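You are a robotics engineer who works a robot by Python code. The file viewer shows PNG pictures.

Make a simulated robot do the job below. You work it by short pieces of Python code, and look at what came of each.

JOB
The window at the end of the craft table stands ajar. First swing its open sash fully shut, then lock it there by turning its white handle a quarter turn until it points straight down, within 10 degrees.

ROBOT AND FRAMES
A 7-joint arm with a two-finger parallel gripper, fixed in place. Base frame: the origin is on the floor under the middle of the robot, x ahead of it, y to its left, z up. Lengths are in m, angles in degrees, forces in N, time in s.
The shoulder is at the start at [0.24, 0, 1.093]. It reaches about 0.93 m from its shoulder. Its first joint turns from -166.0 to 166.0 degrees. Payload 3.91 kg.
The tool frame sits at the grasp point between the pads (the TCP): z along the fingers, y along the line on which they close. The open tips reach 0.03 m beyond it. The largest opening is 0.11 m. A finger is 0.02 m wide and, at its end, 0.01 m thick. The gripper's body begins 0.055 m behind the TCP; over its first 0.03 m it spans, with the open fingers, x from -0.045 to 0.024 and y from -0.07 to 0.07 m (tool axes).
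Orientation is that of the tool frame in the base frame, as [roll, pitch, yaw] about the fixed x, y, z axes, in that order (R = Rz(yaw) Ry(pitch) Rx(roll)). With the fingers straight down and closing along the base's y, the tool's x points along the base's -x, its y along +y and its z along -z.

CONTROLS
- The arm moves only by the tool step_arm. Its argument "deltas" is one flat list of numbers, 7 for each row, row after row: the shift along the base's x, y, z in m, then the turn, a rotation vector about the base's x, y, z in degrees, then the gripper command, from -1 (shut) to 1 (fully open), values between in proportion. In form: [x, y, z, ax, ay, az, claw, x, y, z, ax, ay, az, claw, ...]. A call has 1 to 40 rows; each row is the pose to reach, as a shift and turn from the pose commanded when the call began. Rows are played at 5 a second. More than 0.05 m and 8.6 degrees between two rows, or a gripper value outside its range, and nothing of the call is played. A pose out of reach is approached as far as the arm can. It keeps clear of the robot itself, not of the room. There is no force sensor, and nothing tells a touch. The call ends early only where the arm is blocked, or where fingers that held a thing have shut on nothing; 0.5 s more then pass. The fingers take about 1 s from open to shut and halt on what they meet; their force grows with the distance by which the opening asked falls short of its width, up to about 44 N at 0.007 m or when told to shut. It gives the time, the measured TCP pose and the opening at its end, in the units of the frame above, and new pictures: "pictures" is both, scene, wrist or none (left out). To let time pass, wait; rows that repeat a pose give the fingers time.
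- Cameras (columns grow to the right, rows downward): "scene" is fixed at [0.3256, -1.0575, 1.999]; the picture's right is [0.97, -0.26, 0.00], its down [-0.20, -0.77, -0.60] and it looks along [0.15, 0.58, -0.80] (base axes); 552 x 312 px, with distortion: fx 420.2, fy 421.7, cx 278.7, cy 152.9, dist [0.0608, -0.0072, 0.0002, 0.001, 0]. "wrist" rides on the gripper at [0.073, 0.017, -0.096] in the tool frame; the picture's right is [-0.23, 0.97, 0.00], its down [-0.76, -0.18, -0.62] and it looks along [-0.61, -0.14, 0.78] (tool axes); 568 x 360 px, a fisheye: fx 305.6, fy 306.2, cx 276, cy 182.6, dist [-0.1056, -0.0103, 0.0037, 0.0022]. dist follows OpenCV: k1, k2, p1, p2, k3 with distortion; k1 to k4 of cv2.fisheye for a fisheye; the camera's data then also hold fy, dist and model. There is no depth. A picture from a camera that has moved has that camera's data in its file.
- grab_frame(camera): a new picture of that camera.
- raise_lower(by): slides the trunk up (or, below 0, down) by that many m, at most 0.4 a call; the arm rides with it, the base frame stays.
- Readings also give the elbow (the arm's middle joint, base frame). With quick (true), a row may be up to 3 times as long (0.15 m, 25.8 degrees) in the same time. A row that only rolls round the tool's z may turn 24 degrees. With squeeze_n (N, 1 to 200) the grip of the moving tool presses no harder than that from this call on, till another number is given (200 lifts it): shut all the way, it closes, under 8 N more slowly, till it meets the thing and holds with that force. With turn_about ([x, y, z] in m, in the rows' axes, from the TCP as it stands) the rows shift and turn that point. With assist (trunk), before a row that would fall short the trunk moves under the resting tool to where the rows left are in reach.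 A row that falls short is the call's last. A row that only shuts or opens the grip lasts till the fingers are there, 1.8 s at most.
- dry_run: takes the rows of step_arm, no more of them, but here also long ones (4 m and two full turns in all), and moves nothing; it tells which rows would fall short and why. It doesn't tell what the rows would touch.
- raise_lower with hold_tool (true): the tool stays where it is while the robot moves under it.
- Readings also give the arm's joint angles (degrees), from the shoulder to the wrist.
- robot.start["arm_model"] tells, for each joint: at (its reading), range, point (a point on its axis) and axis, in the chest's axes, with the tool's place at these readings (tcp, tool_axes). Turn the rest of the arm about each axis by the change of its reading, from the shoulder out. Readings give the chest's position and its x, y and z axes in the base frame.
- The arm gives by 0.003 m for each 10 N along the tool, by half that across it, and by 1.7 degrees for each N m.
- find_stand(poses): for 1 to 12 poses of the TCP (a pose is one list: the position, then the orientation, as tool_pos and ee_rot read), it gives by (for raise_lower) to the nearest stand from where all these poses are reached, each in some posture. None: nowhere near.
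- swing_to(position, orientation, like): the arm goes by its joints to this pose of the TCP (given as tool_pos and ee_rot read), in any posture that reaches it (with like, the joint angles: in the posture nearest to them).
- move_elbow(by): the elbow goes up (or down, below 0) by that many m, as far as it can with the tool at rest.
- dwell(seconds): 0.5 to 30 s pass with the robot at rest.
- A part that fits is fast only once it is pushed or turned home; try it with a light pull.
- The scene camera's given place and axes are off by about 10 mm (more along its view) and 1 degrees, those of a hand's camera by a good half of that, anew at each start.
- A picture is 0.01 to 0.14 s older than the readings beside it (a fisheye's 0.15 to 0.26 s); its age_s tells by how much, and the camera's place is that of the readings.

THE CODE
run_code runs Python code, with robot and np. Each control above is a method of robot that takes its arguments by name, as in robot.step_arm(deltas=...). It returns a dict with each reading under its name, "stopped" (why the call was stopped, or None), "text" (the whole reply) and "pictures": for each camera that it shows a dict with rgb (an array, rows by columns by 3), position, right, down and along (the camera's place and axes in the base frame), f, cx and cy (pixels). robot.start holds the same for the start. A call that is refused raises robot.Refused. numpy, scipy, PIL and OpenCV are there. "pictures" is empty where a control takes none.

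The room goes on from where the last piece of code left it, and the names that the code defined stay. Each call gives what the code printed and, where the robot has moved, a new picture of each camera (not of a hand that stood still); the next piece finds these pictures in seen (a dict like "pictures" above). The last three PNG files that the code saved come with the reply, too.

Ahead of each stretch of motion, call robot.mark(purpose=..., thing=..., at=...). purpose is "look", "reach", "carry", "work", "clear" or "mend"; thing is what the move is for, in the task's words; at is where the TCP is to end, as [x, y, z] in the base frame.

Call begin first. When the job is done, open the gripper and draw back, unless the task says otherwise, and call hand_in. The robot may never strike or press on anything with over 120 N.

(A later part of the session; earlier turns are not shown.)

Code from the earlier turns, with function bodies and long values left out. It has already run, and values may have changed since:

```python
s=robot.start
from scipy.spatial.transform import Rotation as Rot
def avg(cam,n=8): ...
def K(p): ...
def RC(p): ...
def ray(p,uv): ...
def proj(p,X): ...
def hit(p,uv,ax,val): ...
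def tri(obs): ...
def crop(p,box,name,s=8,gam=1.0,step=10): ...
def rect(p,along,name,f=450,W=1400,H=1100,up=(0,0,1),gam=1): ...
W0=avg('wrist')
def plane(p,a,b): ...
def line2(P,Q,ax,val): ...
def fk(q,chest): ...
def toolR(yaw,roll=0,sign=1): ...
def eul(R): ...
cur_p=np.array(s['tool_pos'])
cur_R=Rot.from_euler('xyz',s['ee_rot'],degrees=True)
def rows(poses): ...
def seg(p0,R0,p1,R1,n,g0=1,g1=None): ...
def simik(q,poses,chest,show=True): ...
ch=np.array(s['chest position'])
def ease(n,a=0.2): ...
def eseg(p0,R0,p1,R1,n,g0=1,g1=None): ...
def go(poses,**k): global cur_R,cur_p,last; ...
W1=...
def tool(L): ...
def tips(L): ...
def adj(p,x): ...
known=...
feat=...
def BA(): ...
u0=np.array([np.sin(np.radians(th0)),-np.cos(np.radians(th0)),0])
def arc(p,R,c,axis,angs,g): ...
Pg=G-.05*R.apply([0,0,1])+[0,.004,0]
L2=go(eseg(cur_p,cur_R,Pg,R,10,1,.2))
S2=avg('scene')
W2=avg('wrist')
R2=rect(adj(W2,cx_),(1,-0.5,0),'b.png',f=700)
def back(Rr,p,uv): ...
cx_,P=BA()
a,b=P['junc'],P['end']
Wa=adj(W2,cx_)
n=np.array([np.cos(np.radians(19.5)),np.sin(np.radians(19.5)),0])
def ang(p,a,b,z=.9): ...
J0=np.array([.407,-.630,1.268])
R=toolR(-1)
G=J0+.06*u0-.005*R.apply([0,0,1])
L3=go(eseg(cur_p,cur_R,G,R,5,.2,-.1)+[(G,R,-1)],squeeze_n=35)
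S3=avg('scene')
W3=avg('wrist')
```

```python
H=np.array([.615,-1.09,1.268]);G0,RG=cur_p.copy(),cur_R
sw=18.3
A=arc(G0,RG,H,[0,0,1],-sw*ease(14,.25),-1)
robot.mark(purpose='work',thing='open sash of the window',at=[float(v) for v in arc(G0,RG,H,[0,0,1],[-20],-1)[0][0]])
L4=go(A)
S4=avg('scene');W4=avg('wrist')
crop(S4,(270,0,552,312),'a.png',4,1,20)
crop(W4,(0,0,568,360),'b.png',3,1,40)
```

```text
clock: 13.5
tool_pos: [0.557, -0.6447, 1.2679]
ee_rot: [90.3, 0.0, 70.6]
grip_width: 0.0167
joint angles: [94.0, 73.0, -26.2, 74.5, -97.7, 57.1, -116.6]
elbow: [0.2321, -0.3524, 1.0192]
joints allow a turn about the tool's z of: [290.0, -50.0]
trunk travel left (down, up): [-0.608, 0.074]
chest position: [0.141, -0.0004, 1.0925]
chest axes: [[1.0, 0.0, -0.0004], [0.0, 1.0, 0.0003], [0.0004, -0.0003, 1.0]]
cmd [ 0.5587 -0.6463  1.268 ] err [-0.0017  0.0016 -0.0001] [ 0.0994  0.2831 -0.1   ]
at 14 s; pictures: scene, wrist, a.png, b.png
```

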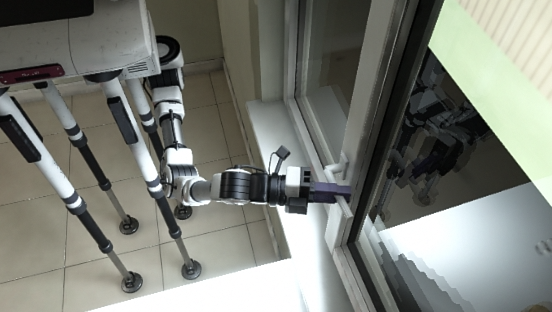

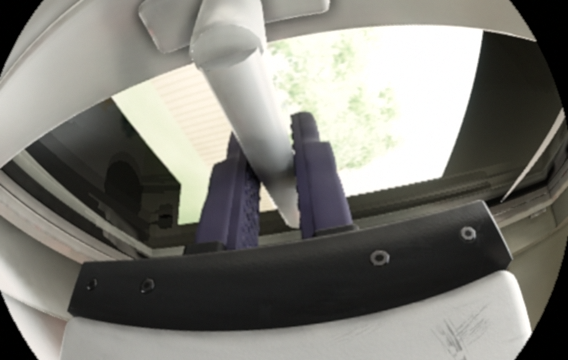

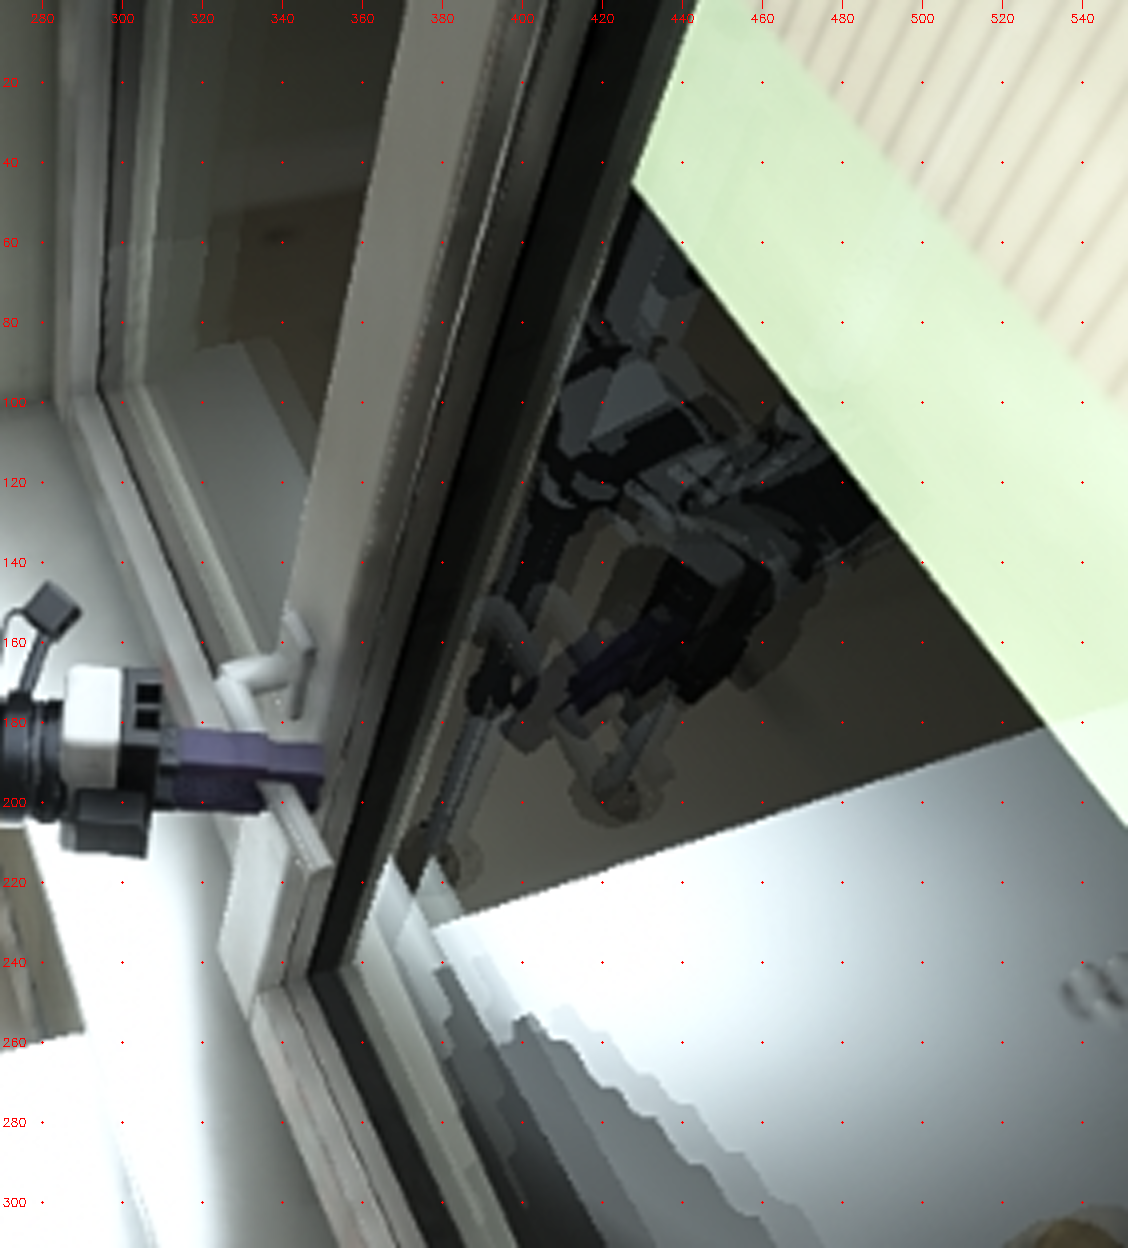

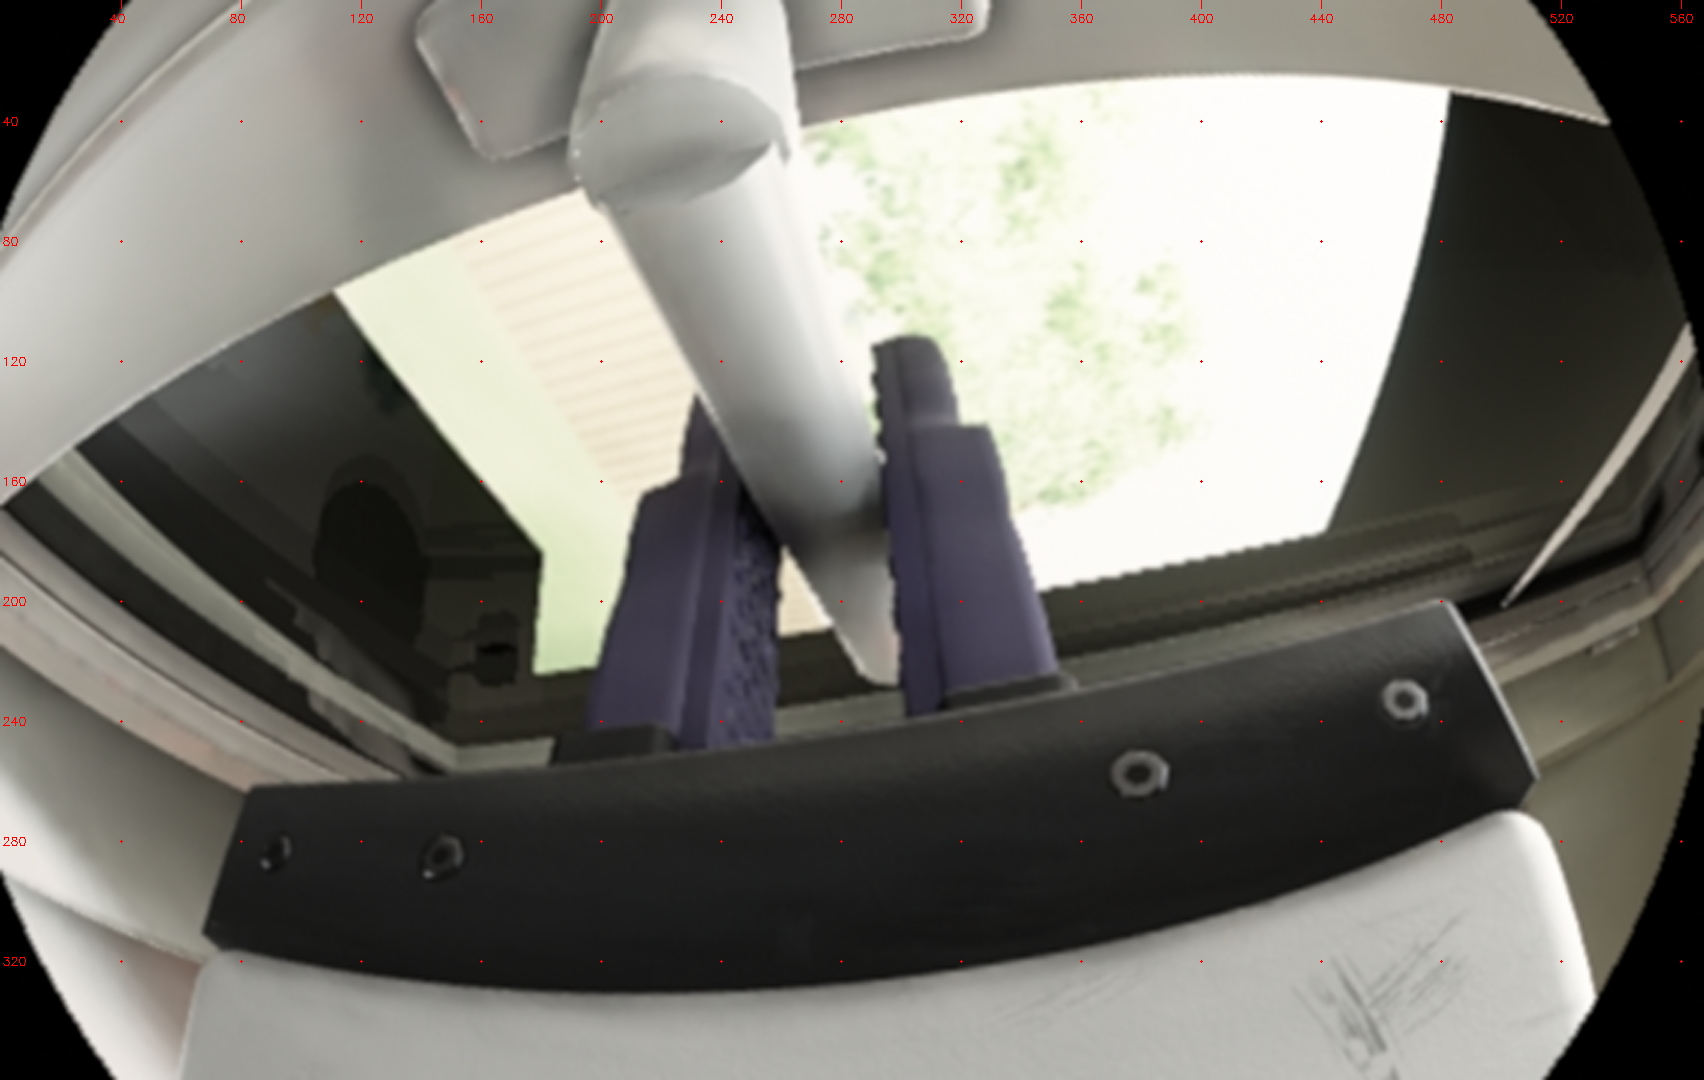

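```python
from scipy.ndimage import map_coordinates
def edge(p,a,b,sgn,w=3,N=40):
    g=p['rgb'].astype(float).mean(2);a=np.array(a,float);b=np.array(b,float);d=(b-a)/np.linalg.norm(b-a);n=np.array([d[1],-d[0]])
    t=np.linspace(-w,w,121);pts=[]
    for s_ in np.linspace(0,1,N):
        c=a+(b-a)*s_;q=c+t[:,None]*n;v=map_coordinates(g,[q[:,1],q[:,0]],order=3,mode='nearest');gr=np.gradient(v)*sgn
        pts.append(c+t[np.argmax(gr)]*n)
    pts=np.array(pts);m=pts.mean(0);u=np.linalg.svd(pts-m)[2][0]
    return m+u*((a-m)@u),m+u*((b-m)@u),np.std((pts-m)@[u[1],-u[0]])
Sa=adj(S4,cx_)
for nm,p,a,b in [('fixed',S4,(296,102),(319,160)),('sash4',S4,(348,247),(377,309)),('sash3',S3,(298,266),(328,309))]:
    e=edge(p,a,b,-1,2.5);print(nm,e,ang(Sa,e[0],e[1]),hit(Sa,e[0],2,.885),hit(Sa,e[0],2,.935))
for nm,p,a,b in [('fixed',S4,(303,100),(328,159)),('sash4',S4,(355,246),(385,309))]:
    e=edge(p,a,b,1,2.5);print(nm,e,ang(Sa,e[0],e[1]),hit(Sa,e[0],2,.885),hit(Sa,e[0],2,.935))
crop(S4,(270,80,410,312),'a.png',6,.8,10)
```

```text
fixed (array([295.6715, 102.1335]), array([319.1645, 159.9331]), np.float64(0.0840429352524158)) 0.033186691633910075 [ 0.6696 -0.0214  0.885 ] [ 0.6542 -0.068   0.935 ]
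sash4 (array([347.634 , 247.1628]), array([375.4457, 309.6913]), np.float64(0.08429515280397555)) 2.2816628249721016 [ 0.6503 -0.6064  0.885 ] [ 0.6358 -0.6266  0.935 ]
sash3 (array([298.2754, 265.7939]), array([329.675 , 307.7464]), np.float64(0.09460074948556764)) 19.79229359228818 [ 0.4994 -0.623   0.885 ] [ 0.4917 -0.6425  0.935 ]
fixed (array([303.2713,  99.8972]), array([325.971 , 159.7693]), np.float64(1.2577164927157307)) -1.6869836287889168 [ 0.6999 -0.0178  0.885 ] [ 0.6831 -0.0645  0.935 ]
sash4 (array([355.7993, 245.6319]), array([384.9859, 309.0065]), np.float64(0.09232972566812005)) 2.337729800296111 [ 0.6743 -0.6079  0.885 ] [ 0.6587 -0.6281  0.935 ]
at 14 s; pictures: a.png
```

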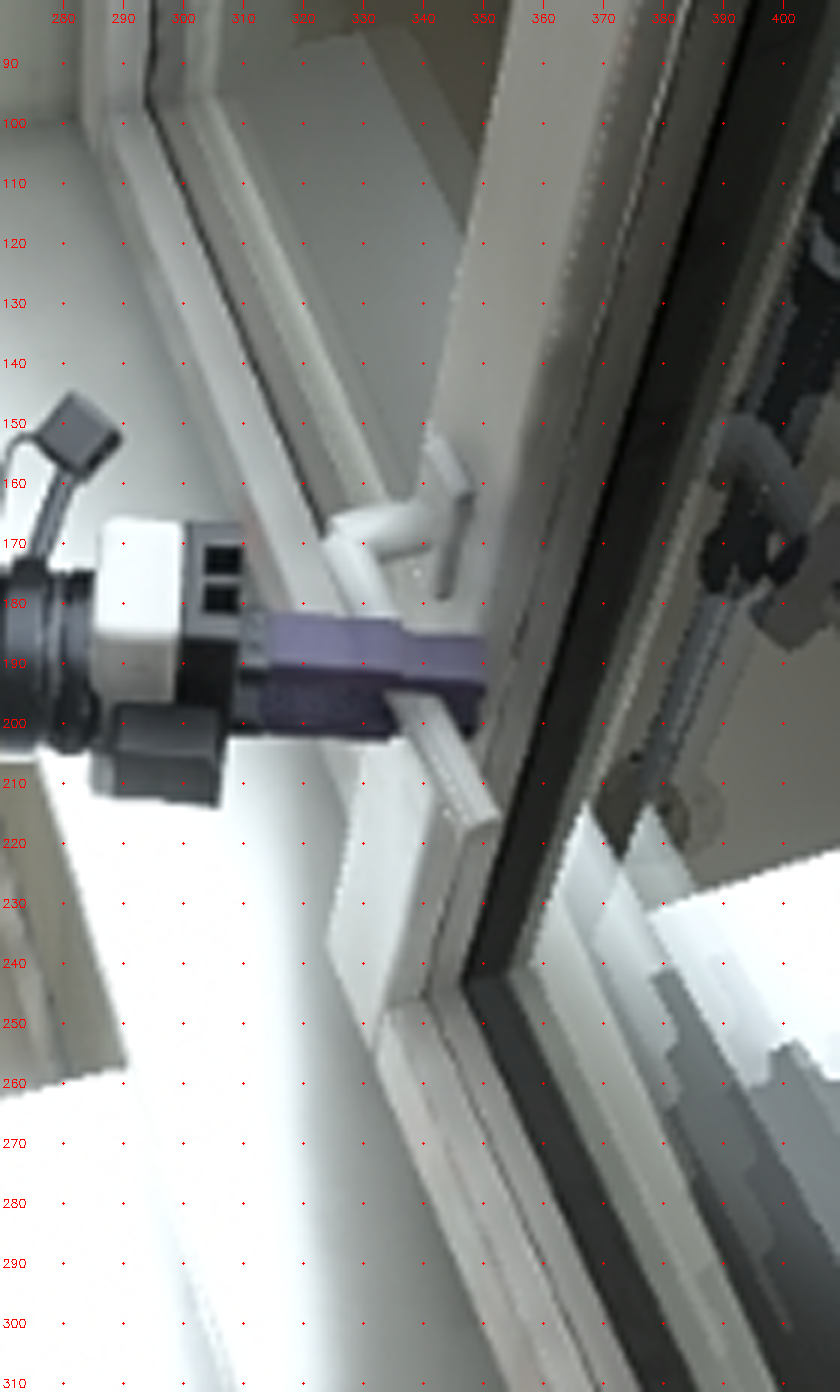

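```python
A=arc(G0,RG,H,[0,0,1],-sw-2.4*ease(6,.3),-1);sw+=2.4
robot.mark(purpose='work',thing='open sash of the window',at=[float(v) for v in A[-1][0]])
L5=go(A)
S5=avg('scene');W5=avg('wrist')
def sashm(p,a=(355,247),b=(383.5,309)):
    e=edge(p,a,b,-1,3);print('sash angle',ang(Sa,e[0],e[1]),hit(Sa,e[0],2,.935),e)
sashm(S5)
crop(S5,(270,80,410,312),'a.png',6,.8,10)
crop(W5,(0,0,568,360),'b.png',3,1,40)
```

```text
clock: 14.9
tool_pos: [0.5768, -0.6427, 1.2682]
ee_rot: [90.2, -0.1, 68.3]
grip_width: 0.0167
joint angles: [93.1, 73.0, -27.9, 75.8, -101.9, 54.3, -112.8]
elbow: [0.2363, -0.3535, 1.018]
joints allow a turn about the tool's z of: [320.0, -60.0]
trunk travel left (down, up): [-0.608, 0.074]
chest position: [0.1409, -0.0001, 1.0927]
chest axes: [[1.0, 0.0, -0.0005], [0.0, 1.0, 0.0], [0.0005, 0.0, 1.0]]
cmd [ 0.5773 -0.6443  1.268 ] err [-0.0005  0.0016  0.0002] [0.1669 0.1489 0.0002]
sash angle 0.008252217579354043 [ 0.6548 -0.6313  0.935 ] (array([354.8817, 247.0486]), array([380.7996, 310.1099]), np.float64(0.08847465578774867))
at 15 s; pictures: scene, wrist, a.png, b.png
```

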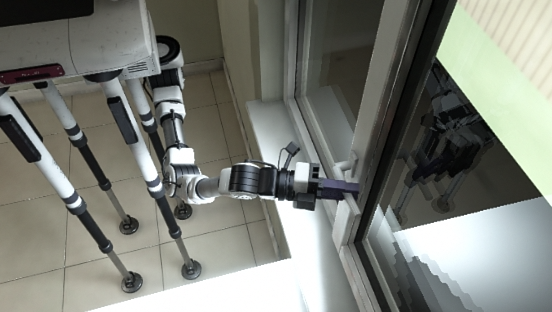

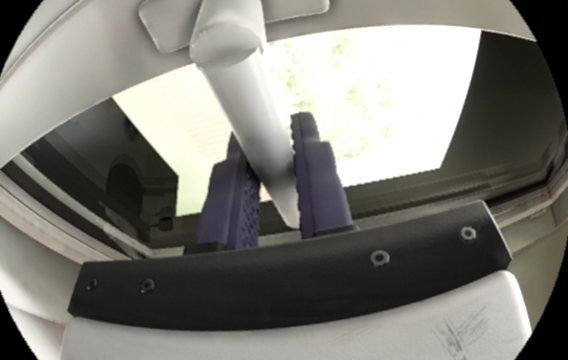

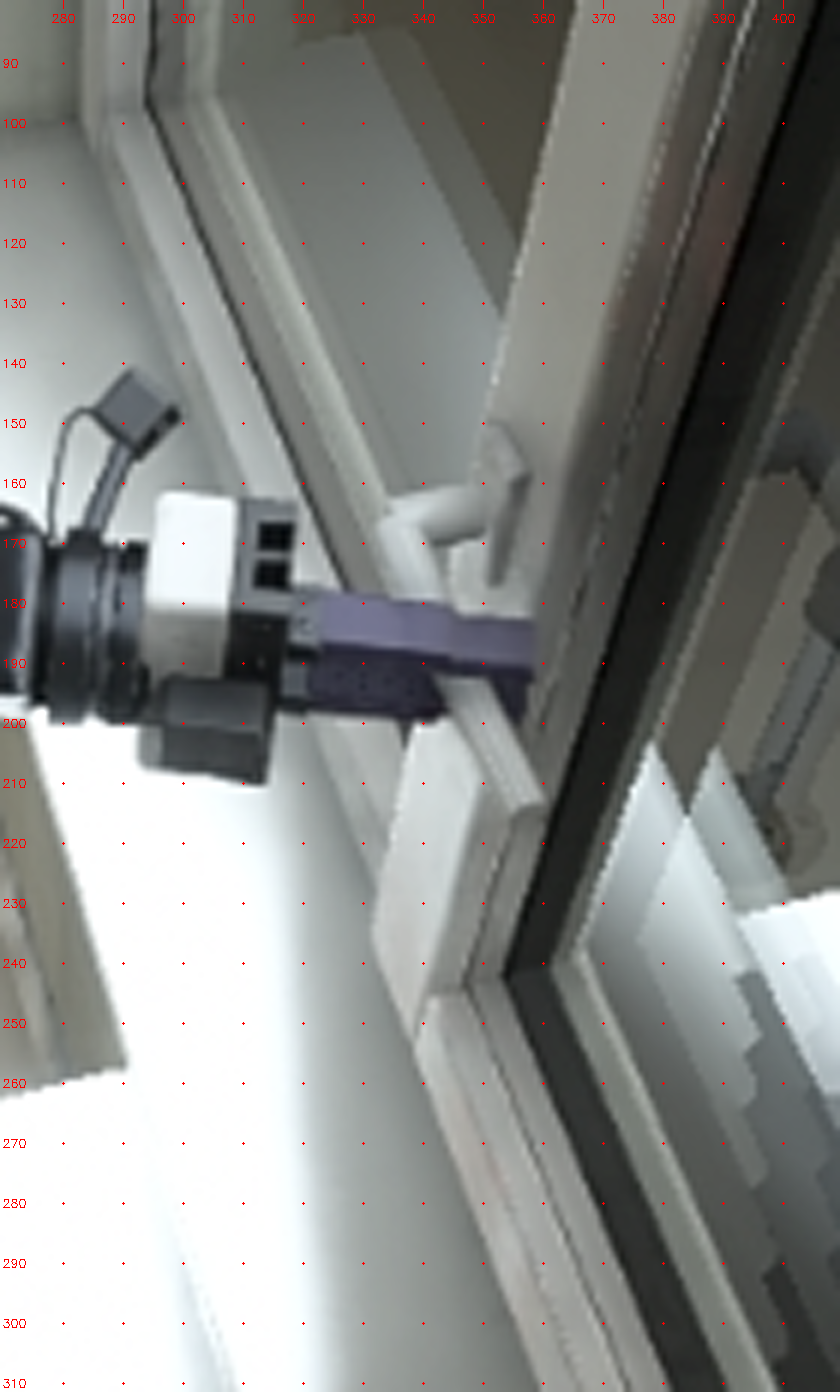

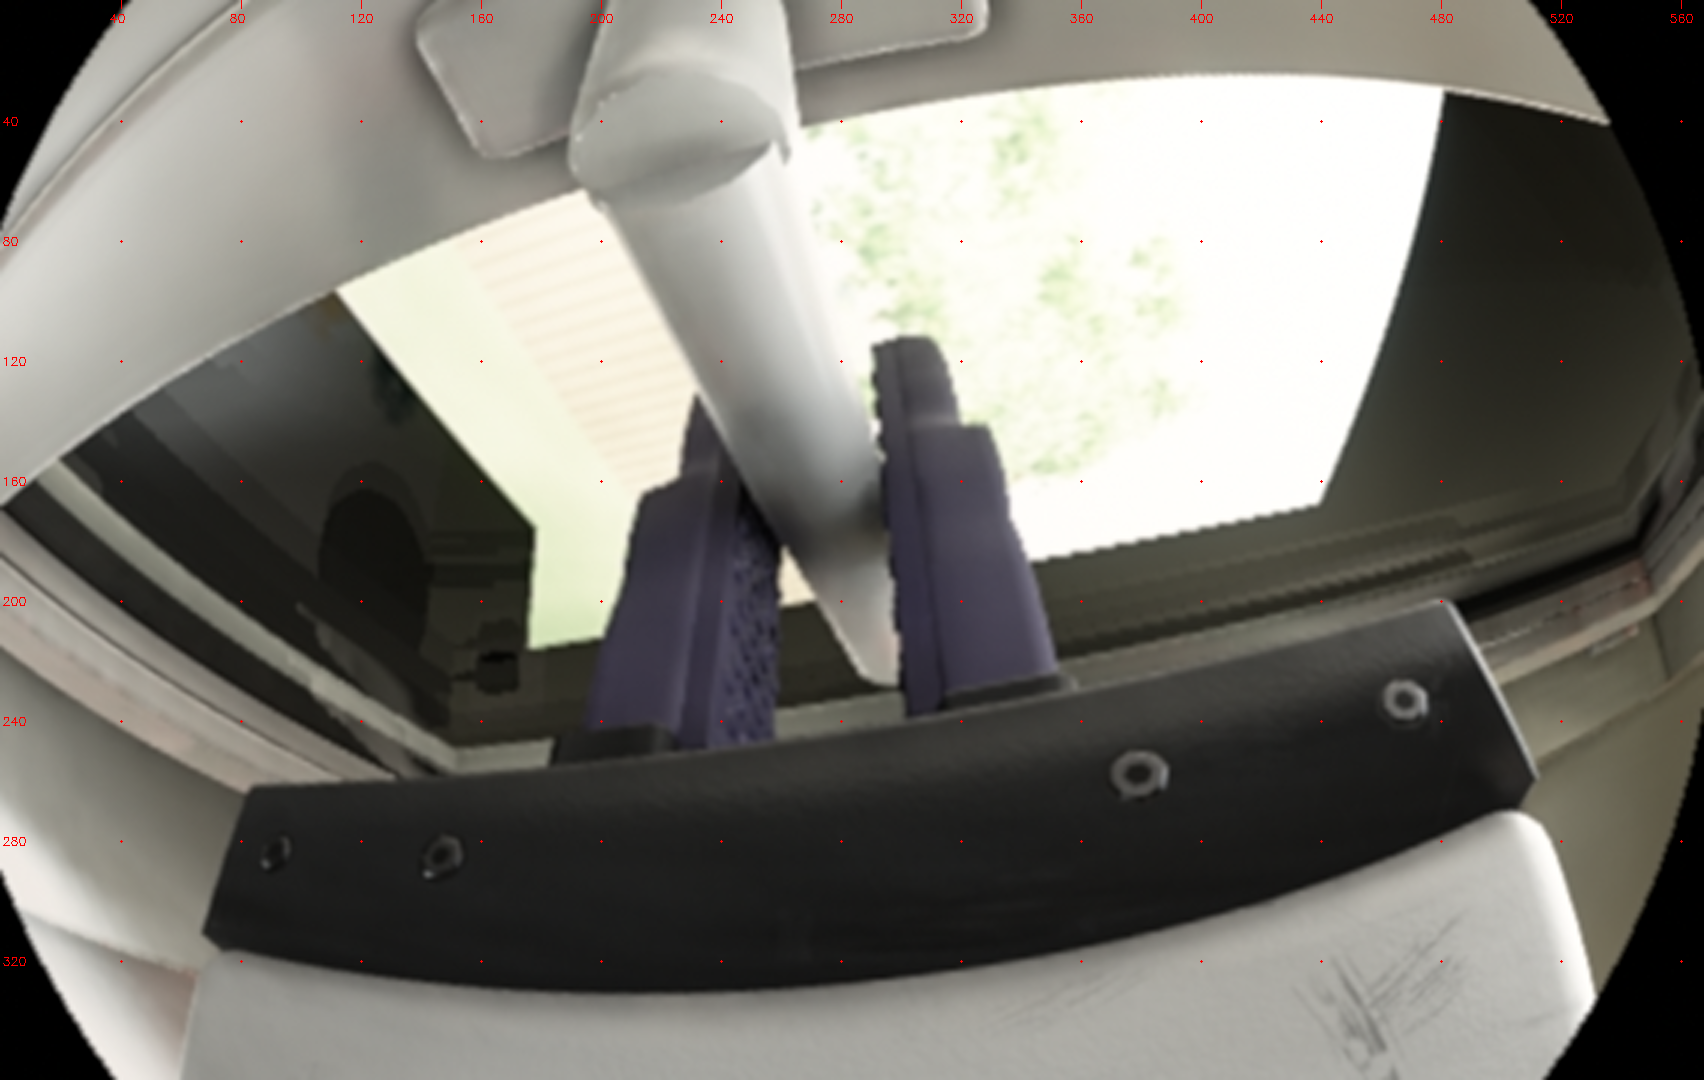

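```python
A=eseg(cur_p,cur_R,cur_p+[.005,.0003,0],cur_R,3,-1)
robot.mark(purpose='work',thing='open sash of the window',at=[float(v) for v in A[-1][0]])
L6=go(A)
S6=avg('scene');W6=avg('wrist')
sashm(S5,(355,247),(381,309));sashm(S6,(356,247),(381.5,309))
crop(W6,(0,0,568,360),'b.png',3,1,40)
```

```text
clock: 15.7
tool_pos: [0.5768, -0.6427, 1.2682]
ee_rot: [90.1, -0.1, 68.4]
grip_width: 0.0167
joint angles: [93.0, 73.0, -27.9, 75.7, -101.9, 54.3, -112.8]
elbow: [0.2363, -0.3535, 1.018]
joints allow a turn about the tool's z of: [320.0, -60.0]
trunk travel left (down, up): [-0.608, 0.074]
chest position: [0.1401, -0.0, 1.0931]
chest axes: [[1.0, 0.0, 0.0002], [0.0, 1.0, 0.0], [-0.0002, 0.0, 1.0]]
cmd [ 0.5823 -0.644   1.268 ] err [-0.0055  0.0013  0.0002] [0.1298 0.0561 0.1001]
sash angle 0.008177903834076992 [ 0.6548 -0.6313  0.935 ] (array([354.8789, 247.0498]), array([380.4344, 309.2325]), np.float64(0.09749182673595722))
sash angle -0.0022456804995267207 [ 0.6548 -0.6323  0.935 ] (array([355.0272, 247.3996]), array([380.5003, 309.4107]), np.float64(0.08859641230293243))
at 16 s; pictures: scene, wrist, b.png
```

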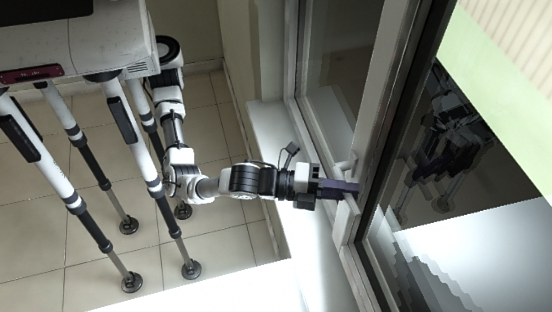

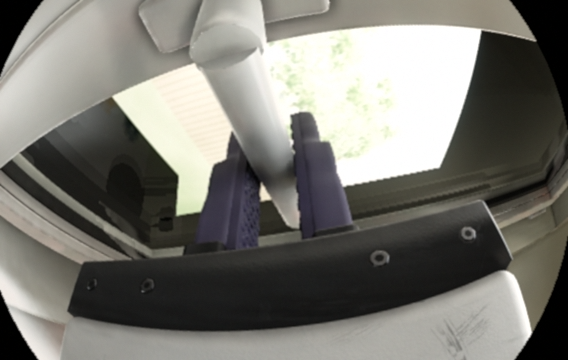

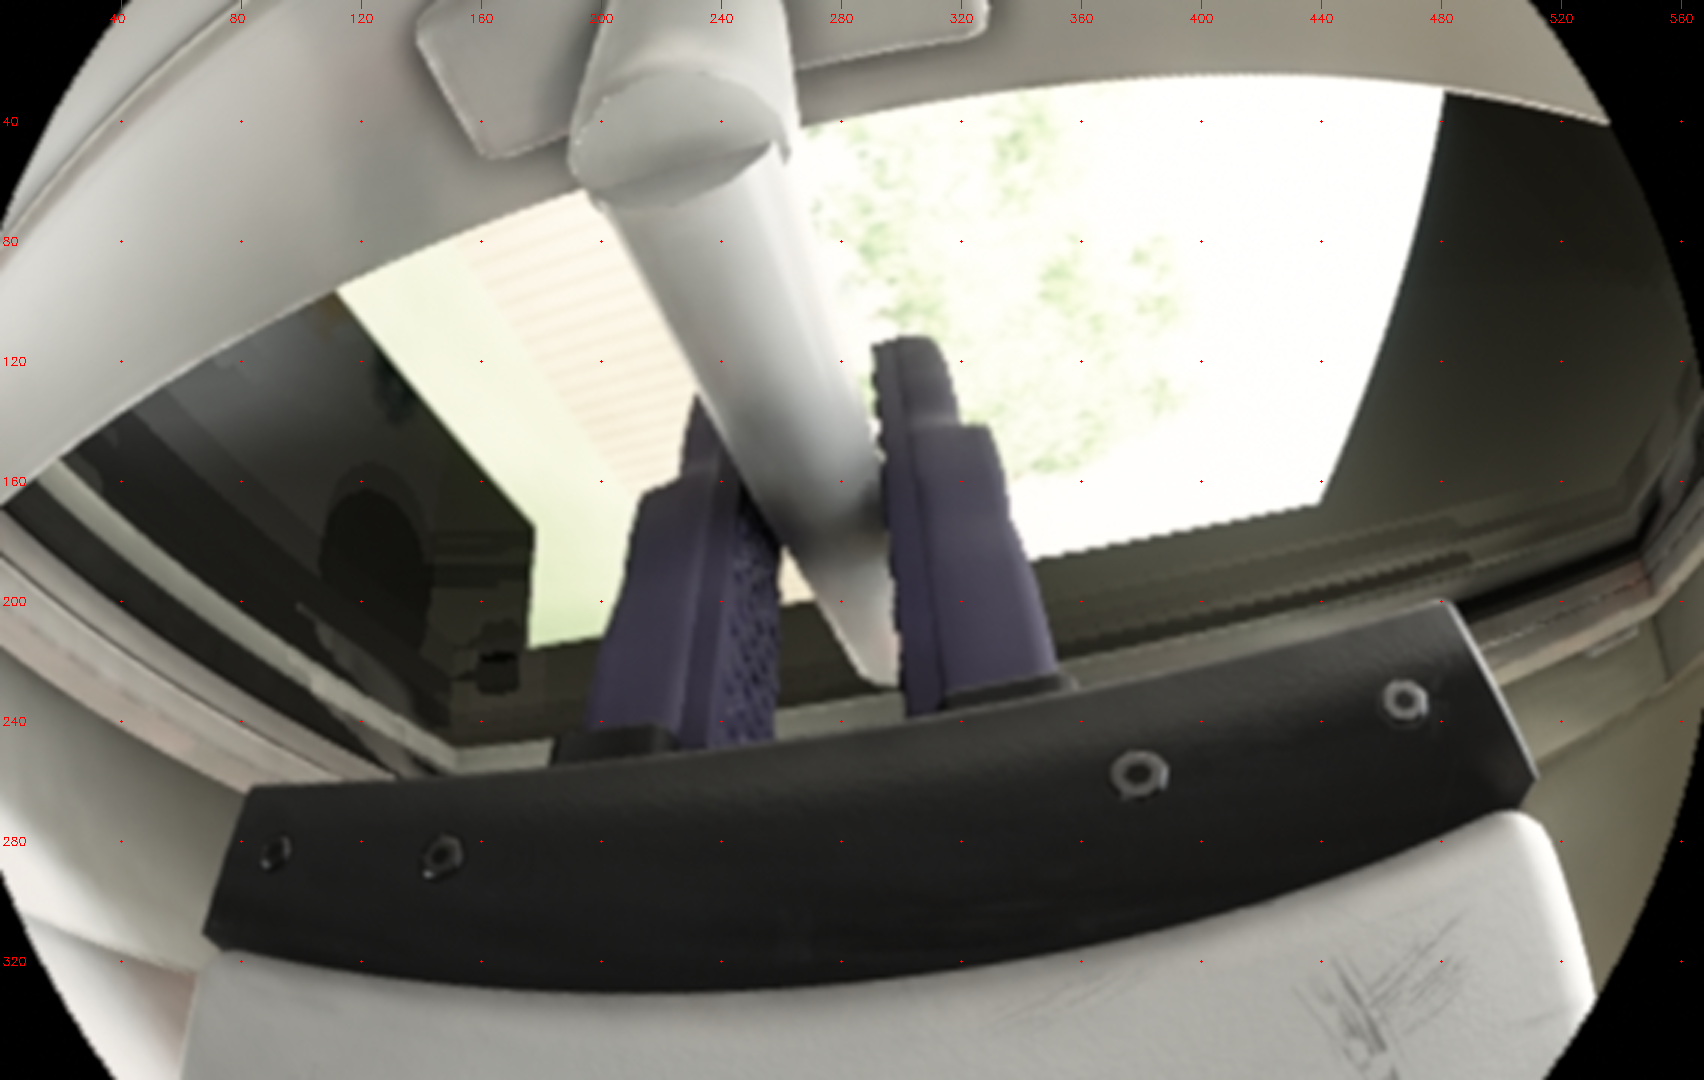

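```python
p3,R3=tool(L3);p6,R6=tool(L6)
Jt=R3.inv().apply(P['junc']+[-.0007,-.0003,0]-p3);Nt=R3.inv().apply(P['neck']+[-.0007,-.0003,0]-p3)
print(p6+R6.apply(Jt),p6+R6.apply(Nt),hit(Sa,(336,166),2,1.268))
C=(2*p6+R6.apply(Jt)+R6.apply(Nt))/2;C[2]=1.268;print(C)
T0=np.array([.581,p6[1]-.0005,1.268]);RT=cur_R
def turn(angs):
    return [(p-np.array([.002*a/90,0,0]),R,g) for a,(p,R,g) in zip(angs,arc(T0,RT,C,[1,0,0],angs,-1))]
d=robot.dry_run(deltas=rows(turn(np.arange(1,16)*6.)));print(d['text'])
if 'would fall short' not in d['text']:
    robot.mark(purpose='work',thing='white window handle',at=[float(v) for v in turn([90])[0][0]])
    L7=go(turn([2,5.5,10]))
    if np.linalg.norm((np.array(L7['tool_pos'])-cur_p)[1:])<.005 and not L7['stopped']:
        L7=go(turn(10+80*ease(14,.2)))
    S7=avg('scene');W7=avg('wrist')
    crop(S7,(290,120,400,240),'a.png',9,.9,10)
    crop(W7,(0,0,568,360),'b.png',3,1,40)
```

```text
[ 0.5821 -0.584   1.268 ] [ 0.6137 -0.5826  1.2678] [ 0.5812 -0.5815  1.268 ]
[ 0.5979 -0.5833  1.268 ]
every row is in reach
clock: 16.7
tool_pos: [0.577, -0.6422, 1.2684]
ee_rot: [92.1, -6.7, 68.0]
grip_width: 0.0189
joint angles: [93.1, 73.9, -28.3, 75.3, -102.6, 56.0, -105.1]
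elbow: [0.2352, -0.3539, 1.023]
joints allow a turn about the tool's z of: [300.0, -70.0]
trunk travel left (down, up): [-0.608, 0.074]
chest position: [0.1398, 0.0002, 1.0935]
chest axes: [[1.0, 0.0, 0.0007], [0.0, 1.0, -0.0002], [-0.0007, 0.0002, 1.0]]
cmd [ 0.5808 -0.6423  1.2576] err [-0.0038  0.0001  0.0108] [-3.0012 -0.5286 -0.2237]
at 17 s; pictures: scene, wrist, a.png, b.png
```

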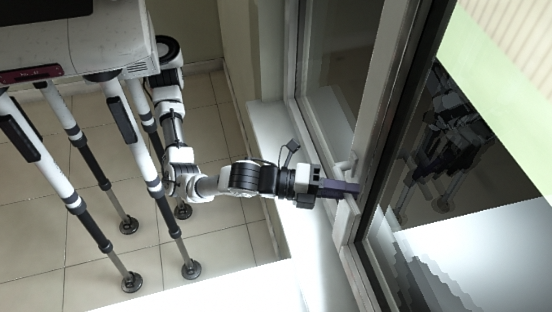

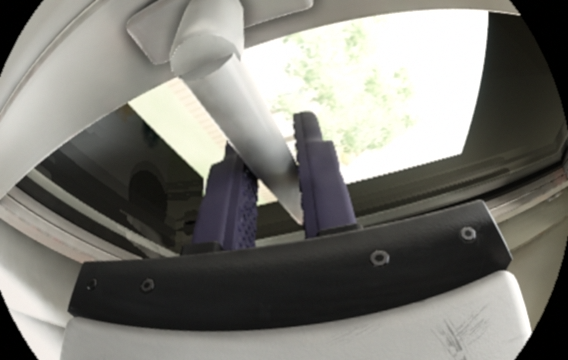

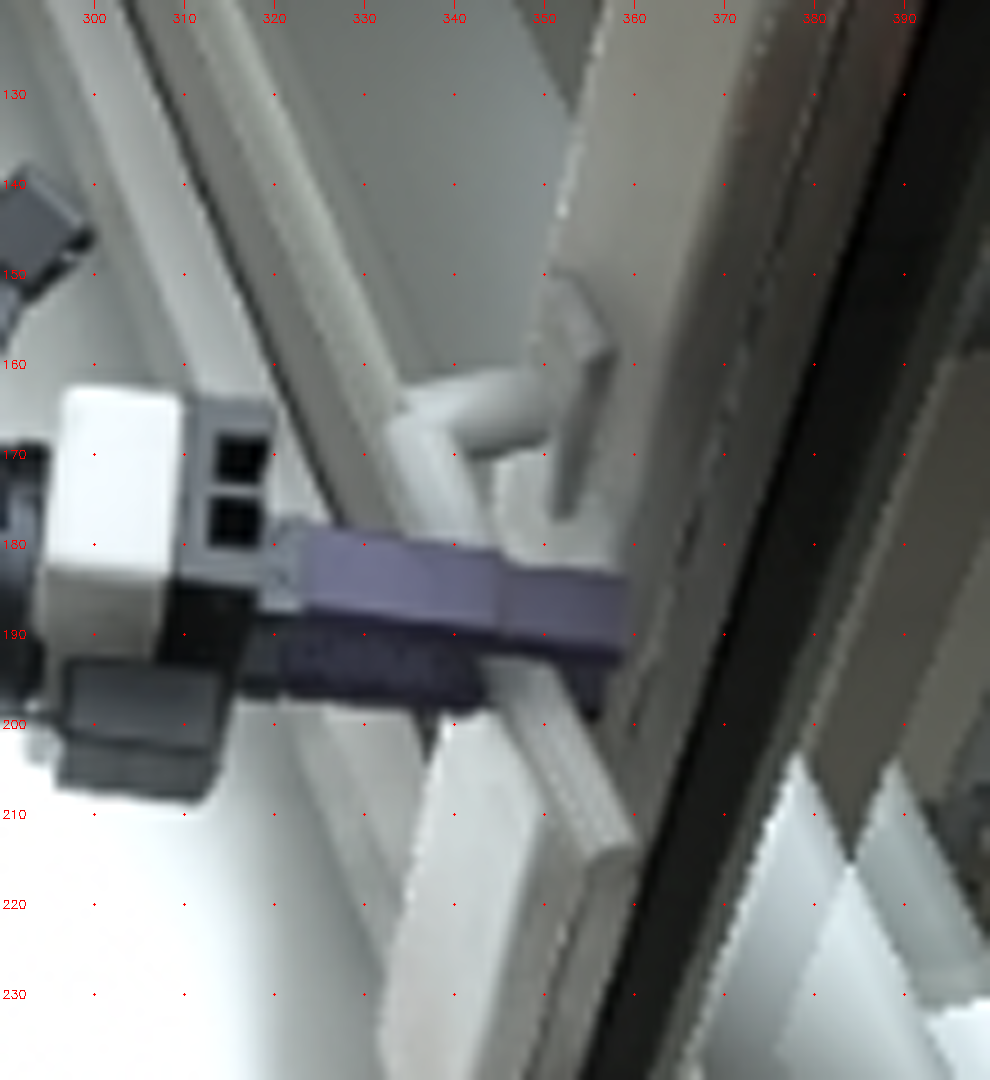

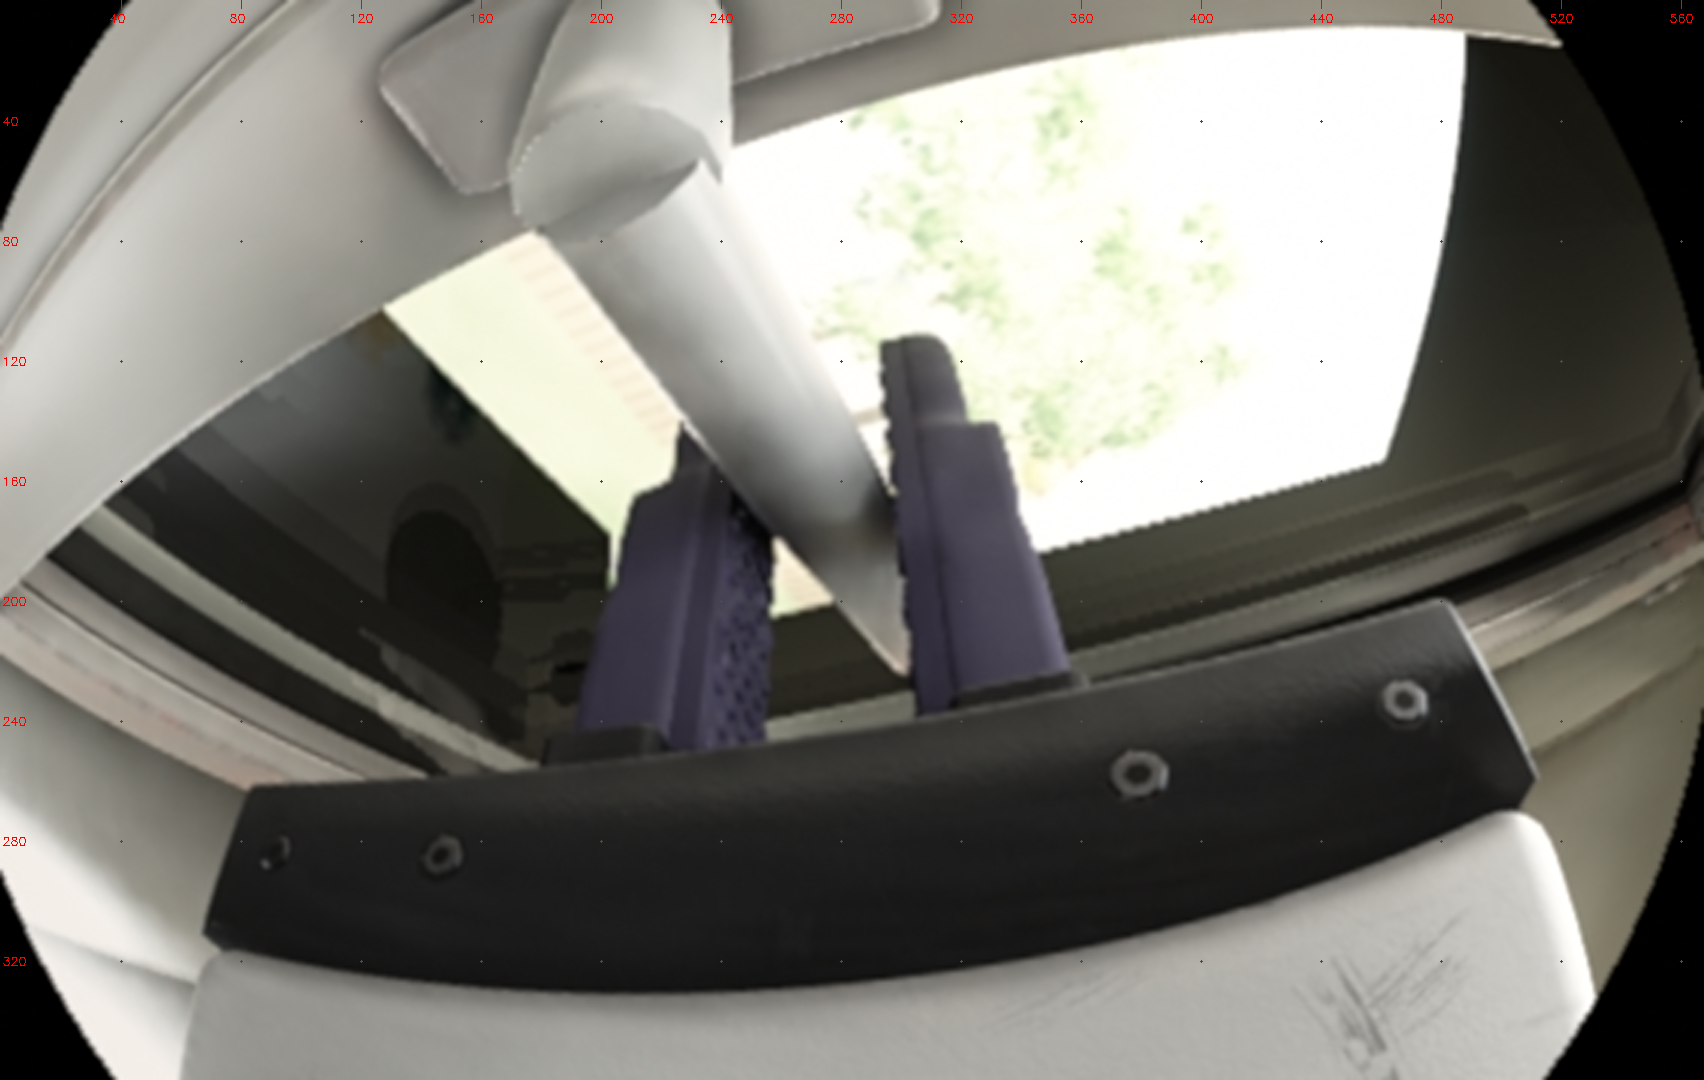

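```python
for S in (S5,S6,S7):
    print(edge(S,(347.5,199),(353.5,213),1,2)[:2]);sashm(S,(355,247),(381,309))
D=dict(S7);D['rgb']=np.clip(128+3*(S7['rgb'].astype(int)-S6['rgb']),0,255).astype(np.uint8)
crop(D,(290,120,400,240),'a.png',9,1,10)
def jac(q,chest):
    q=np.array(q,float);x,Rm,_=fk(q,chest);J=np.zeros((6,7))
    for i in range(7):
        dq=q.copy();dq[i]+=.01;x2,R2,_=fk(dq,chest)
        J[:,i]=np.r_[x2-x,Rot.from_matrix(R2@Rm.T).as_rotvec()]/np.radians(.01)
    return J
J7=jac(L7['joint angles'],ch);Js=jac(s['joint angles'],ch)
print(J7);print(Js)
e=np.r_[-0.0038+.001,0.0001-.0013,0.0108-.0005,np.radians([-3.0012-.15,-0.5286-.1,-0.2237])]
print(np.degrees(np.linalg.pinv(J7)@e),np.linalg.svd(J7)[2][-1])
R7=rect(adj(W7,cx_),(1,-0.6,-.3),'b.png',f=400)
```

```text
(array([346.7516, 199.3971]), array([353.8655, 212.8061]))
sash angle 0.008177903834076992 [ 0.6548 -0.6313  0.935 ] (array([354.8789, 247.0498]), array([380.4344, 309.2325]), np.float64(0.09749182673595722))
(array([346.7488, 199.3981]), array([353.8564, 212.8111]))
sash angle -0.002885617152029164 [ 0.6548 -0.6313  0.935 ] (array([354.8844, 247.0475]), array([380.4288, 309.2346]), np.float64(0.09987637912444486))
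(array([346.7804, 199.3792]), array([353.8581, 212.8113]))
sash angle 0.005722512994332003 [ 0.6548 -0.6313  0.935 ] (array([354.8845, 247.0475]), array([380.438, 309.231]), np.float64(0.09621286823727199))
[[-0.6426  0.0094 -0.3456  0.1106  0.0606  0.0215  0.    ]
 [-0.3373  0.1743 -0.0845  0.3715  0.1457  0.0736  0.    ]
 [ 0.      0.6233  0.3571  0.2834  0.0632 -0.1901 -0.    ]
 [-0.     -0.9985 -0.052  -0.8863  0.4319  0.3565  0.9283]
 [-0.      0.0541 -0.9594 -0.0836 -0.5042  0.857  -0.3698]
 [-1.      0.     -0.2773  0.4554  0.7479  0.372  -0.0377]]
[[ 0.0113 -0.0494 -0.1042 -0.1911 -0.1789 -0.061  -0.    ]
 [-0.2775  0.1075  0.0553  0.0498  0.0557 -0.1957 -0.    ]
 [ 0.      0.1057  0.2392 -0.2167  0.0001  0.0001  0.    ]
 [-0.     -0.9085  0.389  -0.7558  0.2721 -0.9547 -0.0005]
 [ 0.     -0.4178 -0.8459 -0.0666  0.8729  0.2975 -0.    ]
 [-1.     -0.      0.3649  0.6514  0.405   0.0005 -1.    ]]
[-0.0856  0.3085  0.561  -0.1814  0.3511 -1.192  -2.91  ] [ 0.3802  0.1967 -0.6431 -0.0001  0.4768 -0.4048  0.1091]
at 17 s; pictures: a.png, b.png
```

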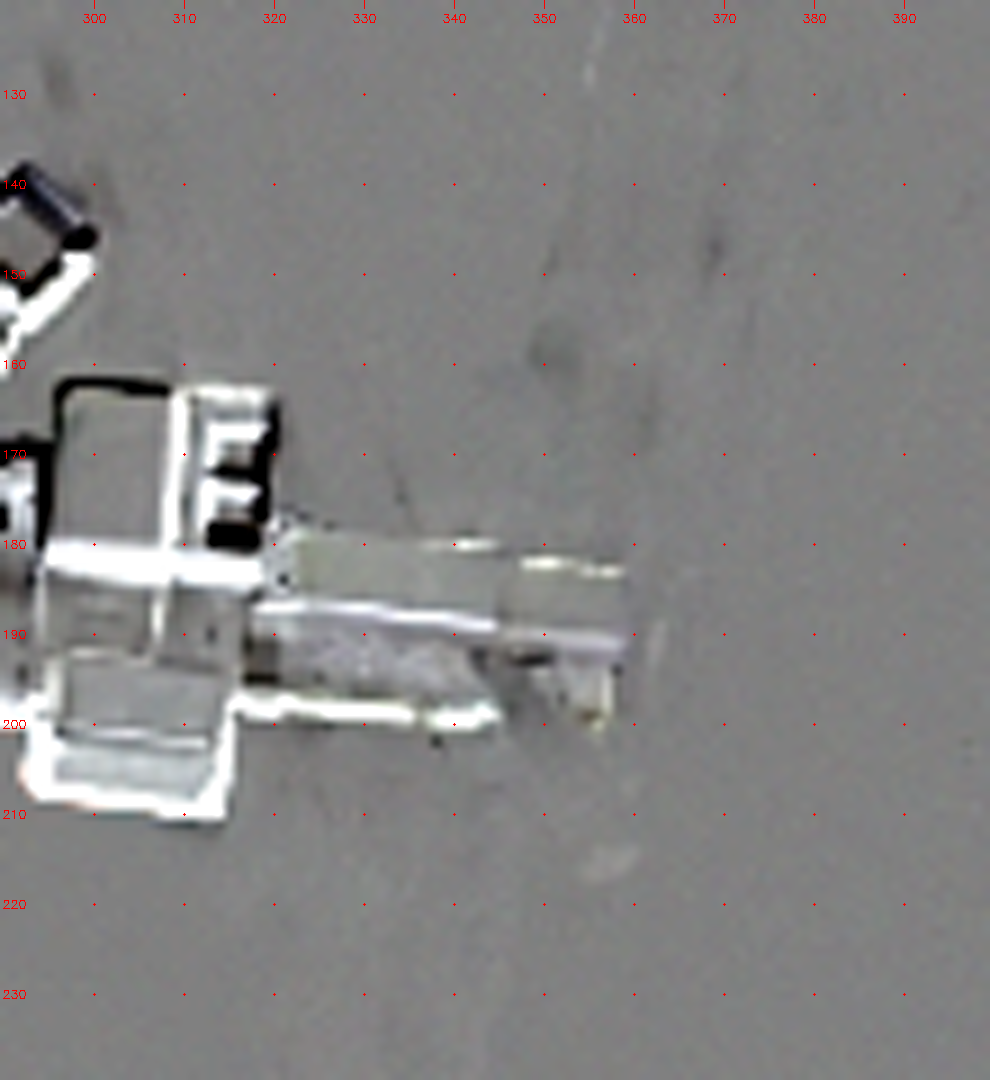

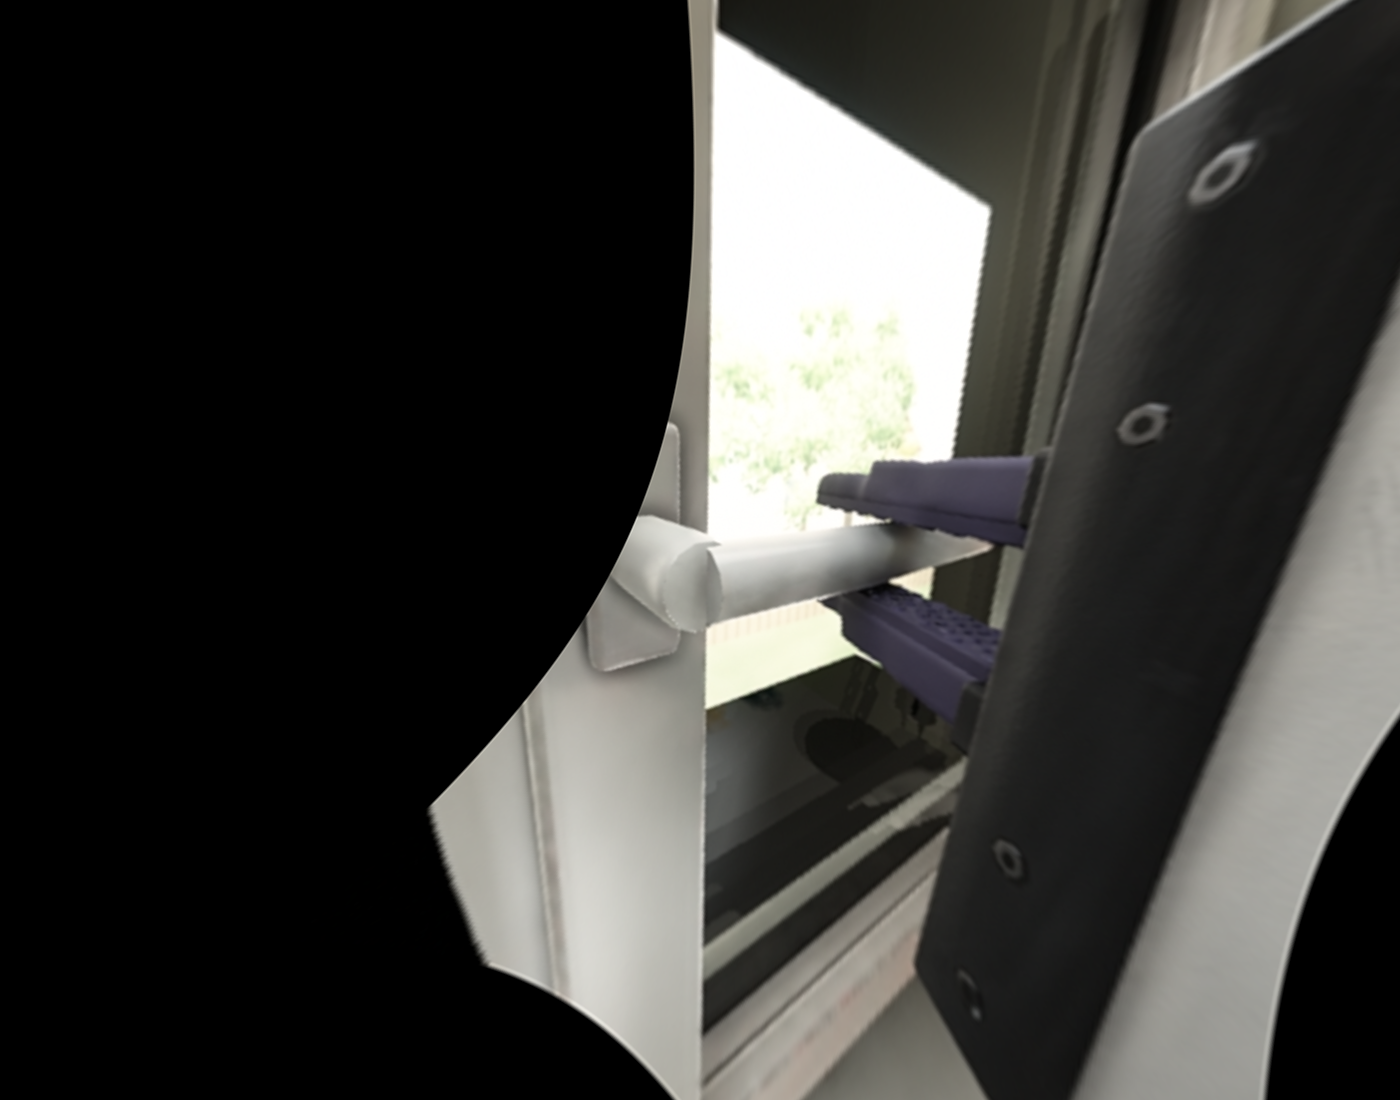

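```python
def hang(L):
    v=np.array(L['tool_pos'])-C;return np.degrees(np.arctan2(-v[2],-v[1])),np.hypot(v[1],v[2])
robot.mark(purpose='work',thing='white window handle',at=[float(v) for v in turn([90])[0][0]])
L8=go(seg(cur_p,cur_R,cur_p+[.001,0,-.006],cur_R,2,-1));print(hang(L8))
S8=avg('scene');W8=avg('wrist')
print(edge(S8,(347.5,199),(353.5,213),1,2)[:2]);sashm(S8,(355,247),(381,309))
crop(S8,(290,120,400,240),'a.png',9,.9,10)
```

```text
clock: 17.3
tool_pos: [0.577, -0.6422, 1.2683]
ee_rot: [92.0, -6.8, 68.1]
grip_width: 0.0189
joint angles: [93.1, 73.9, -28.3, 75.2, -102.4, 55.8, -105.1]
elbow: [0.2397, -0.3573, 1.0228]
joints allow a turn about the tool's z of: [310.0, -70.0]
trunk travel left (down, up): [-0.608, 0.074]
chest position: [0.1383, -0.0003, 1.0937]
chest axes: [[1.0, 0.0, 0.0013], [0.0, 1.0, -0.0004], [-0.0013, 0.0004, 1.0]]
cmd [ 0.5818 -0.6423  1.2516] err [-0.0048  0.0001  0.0167] [-2.945  -0.6603 -0.1391]
(np.float64(-0.2920370074280897), np.float64(0.05885832220808211))
(array([346.763 , 199.3902]), array([353.867 , 212.8056]))
sash angle 0.0019221900250549337 [ 0.6548 -0.6313  0.935 ] (array([354.8842, 247.0476]), array([380.4336, 309.2327]), np.float64(0.09378913291643023))
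at 17 s; pictures: scene, wrist, a.png
```

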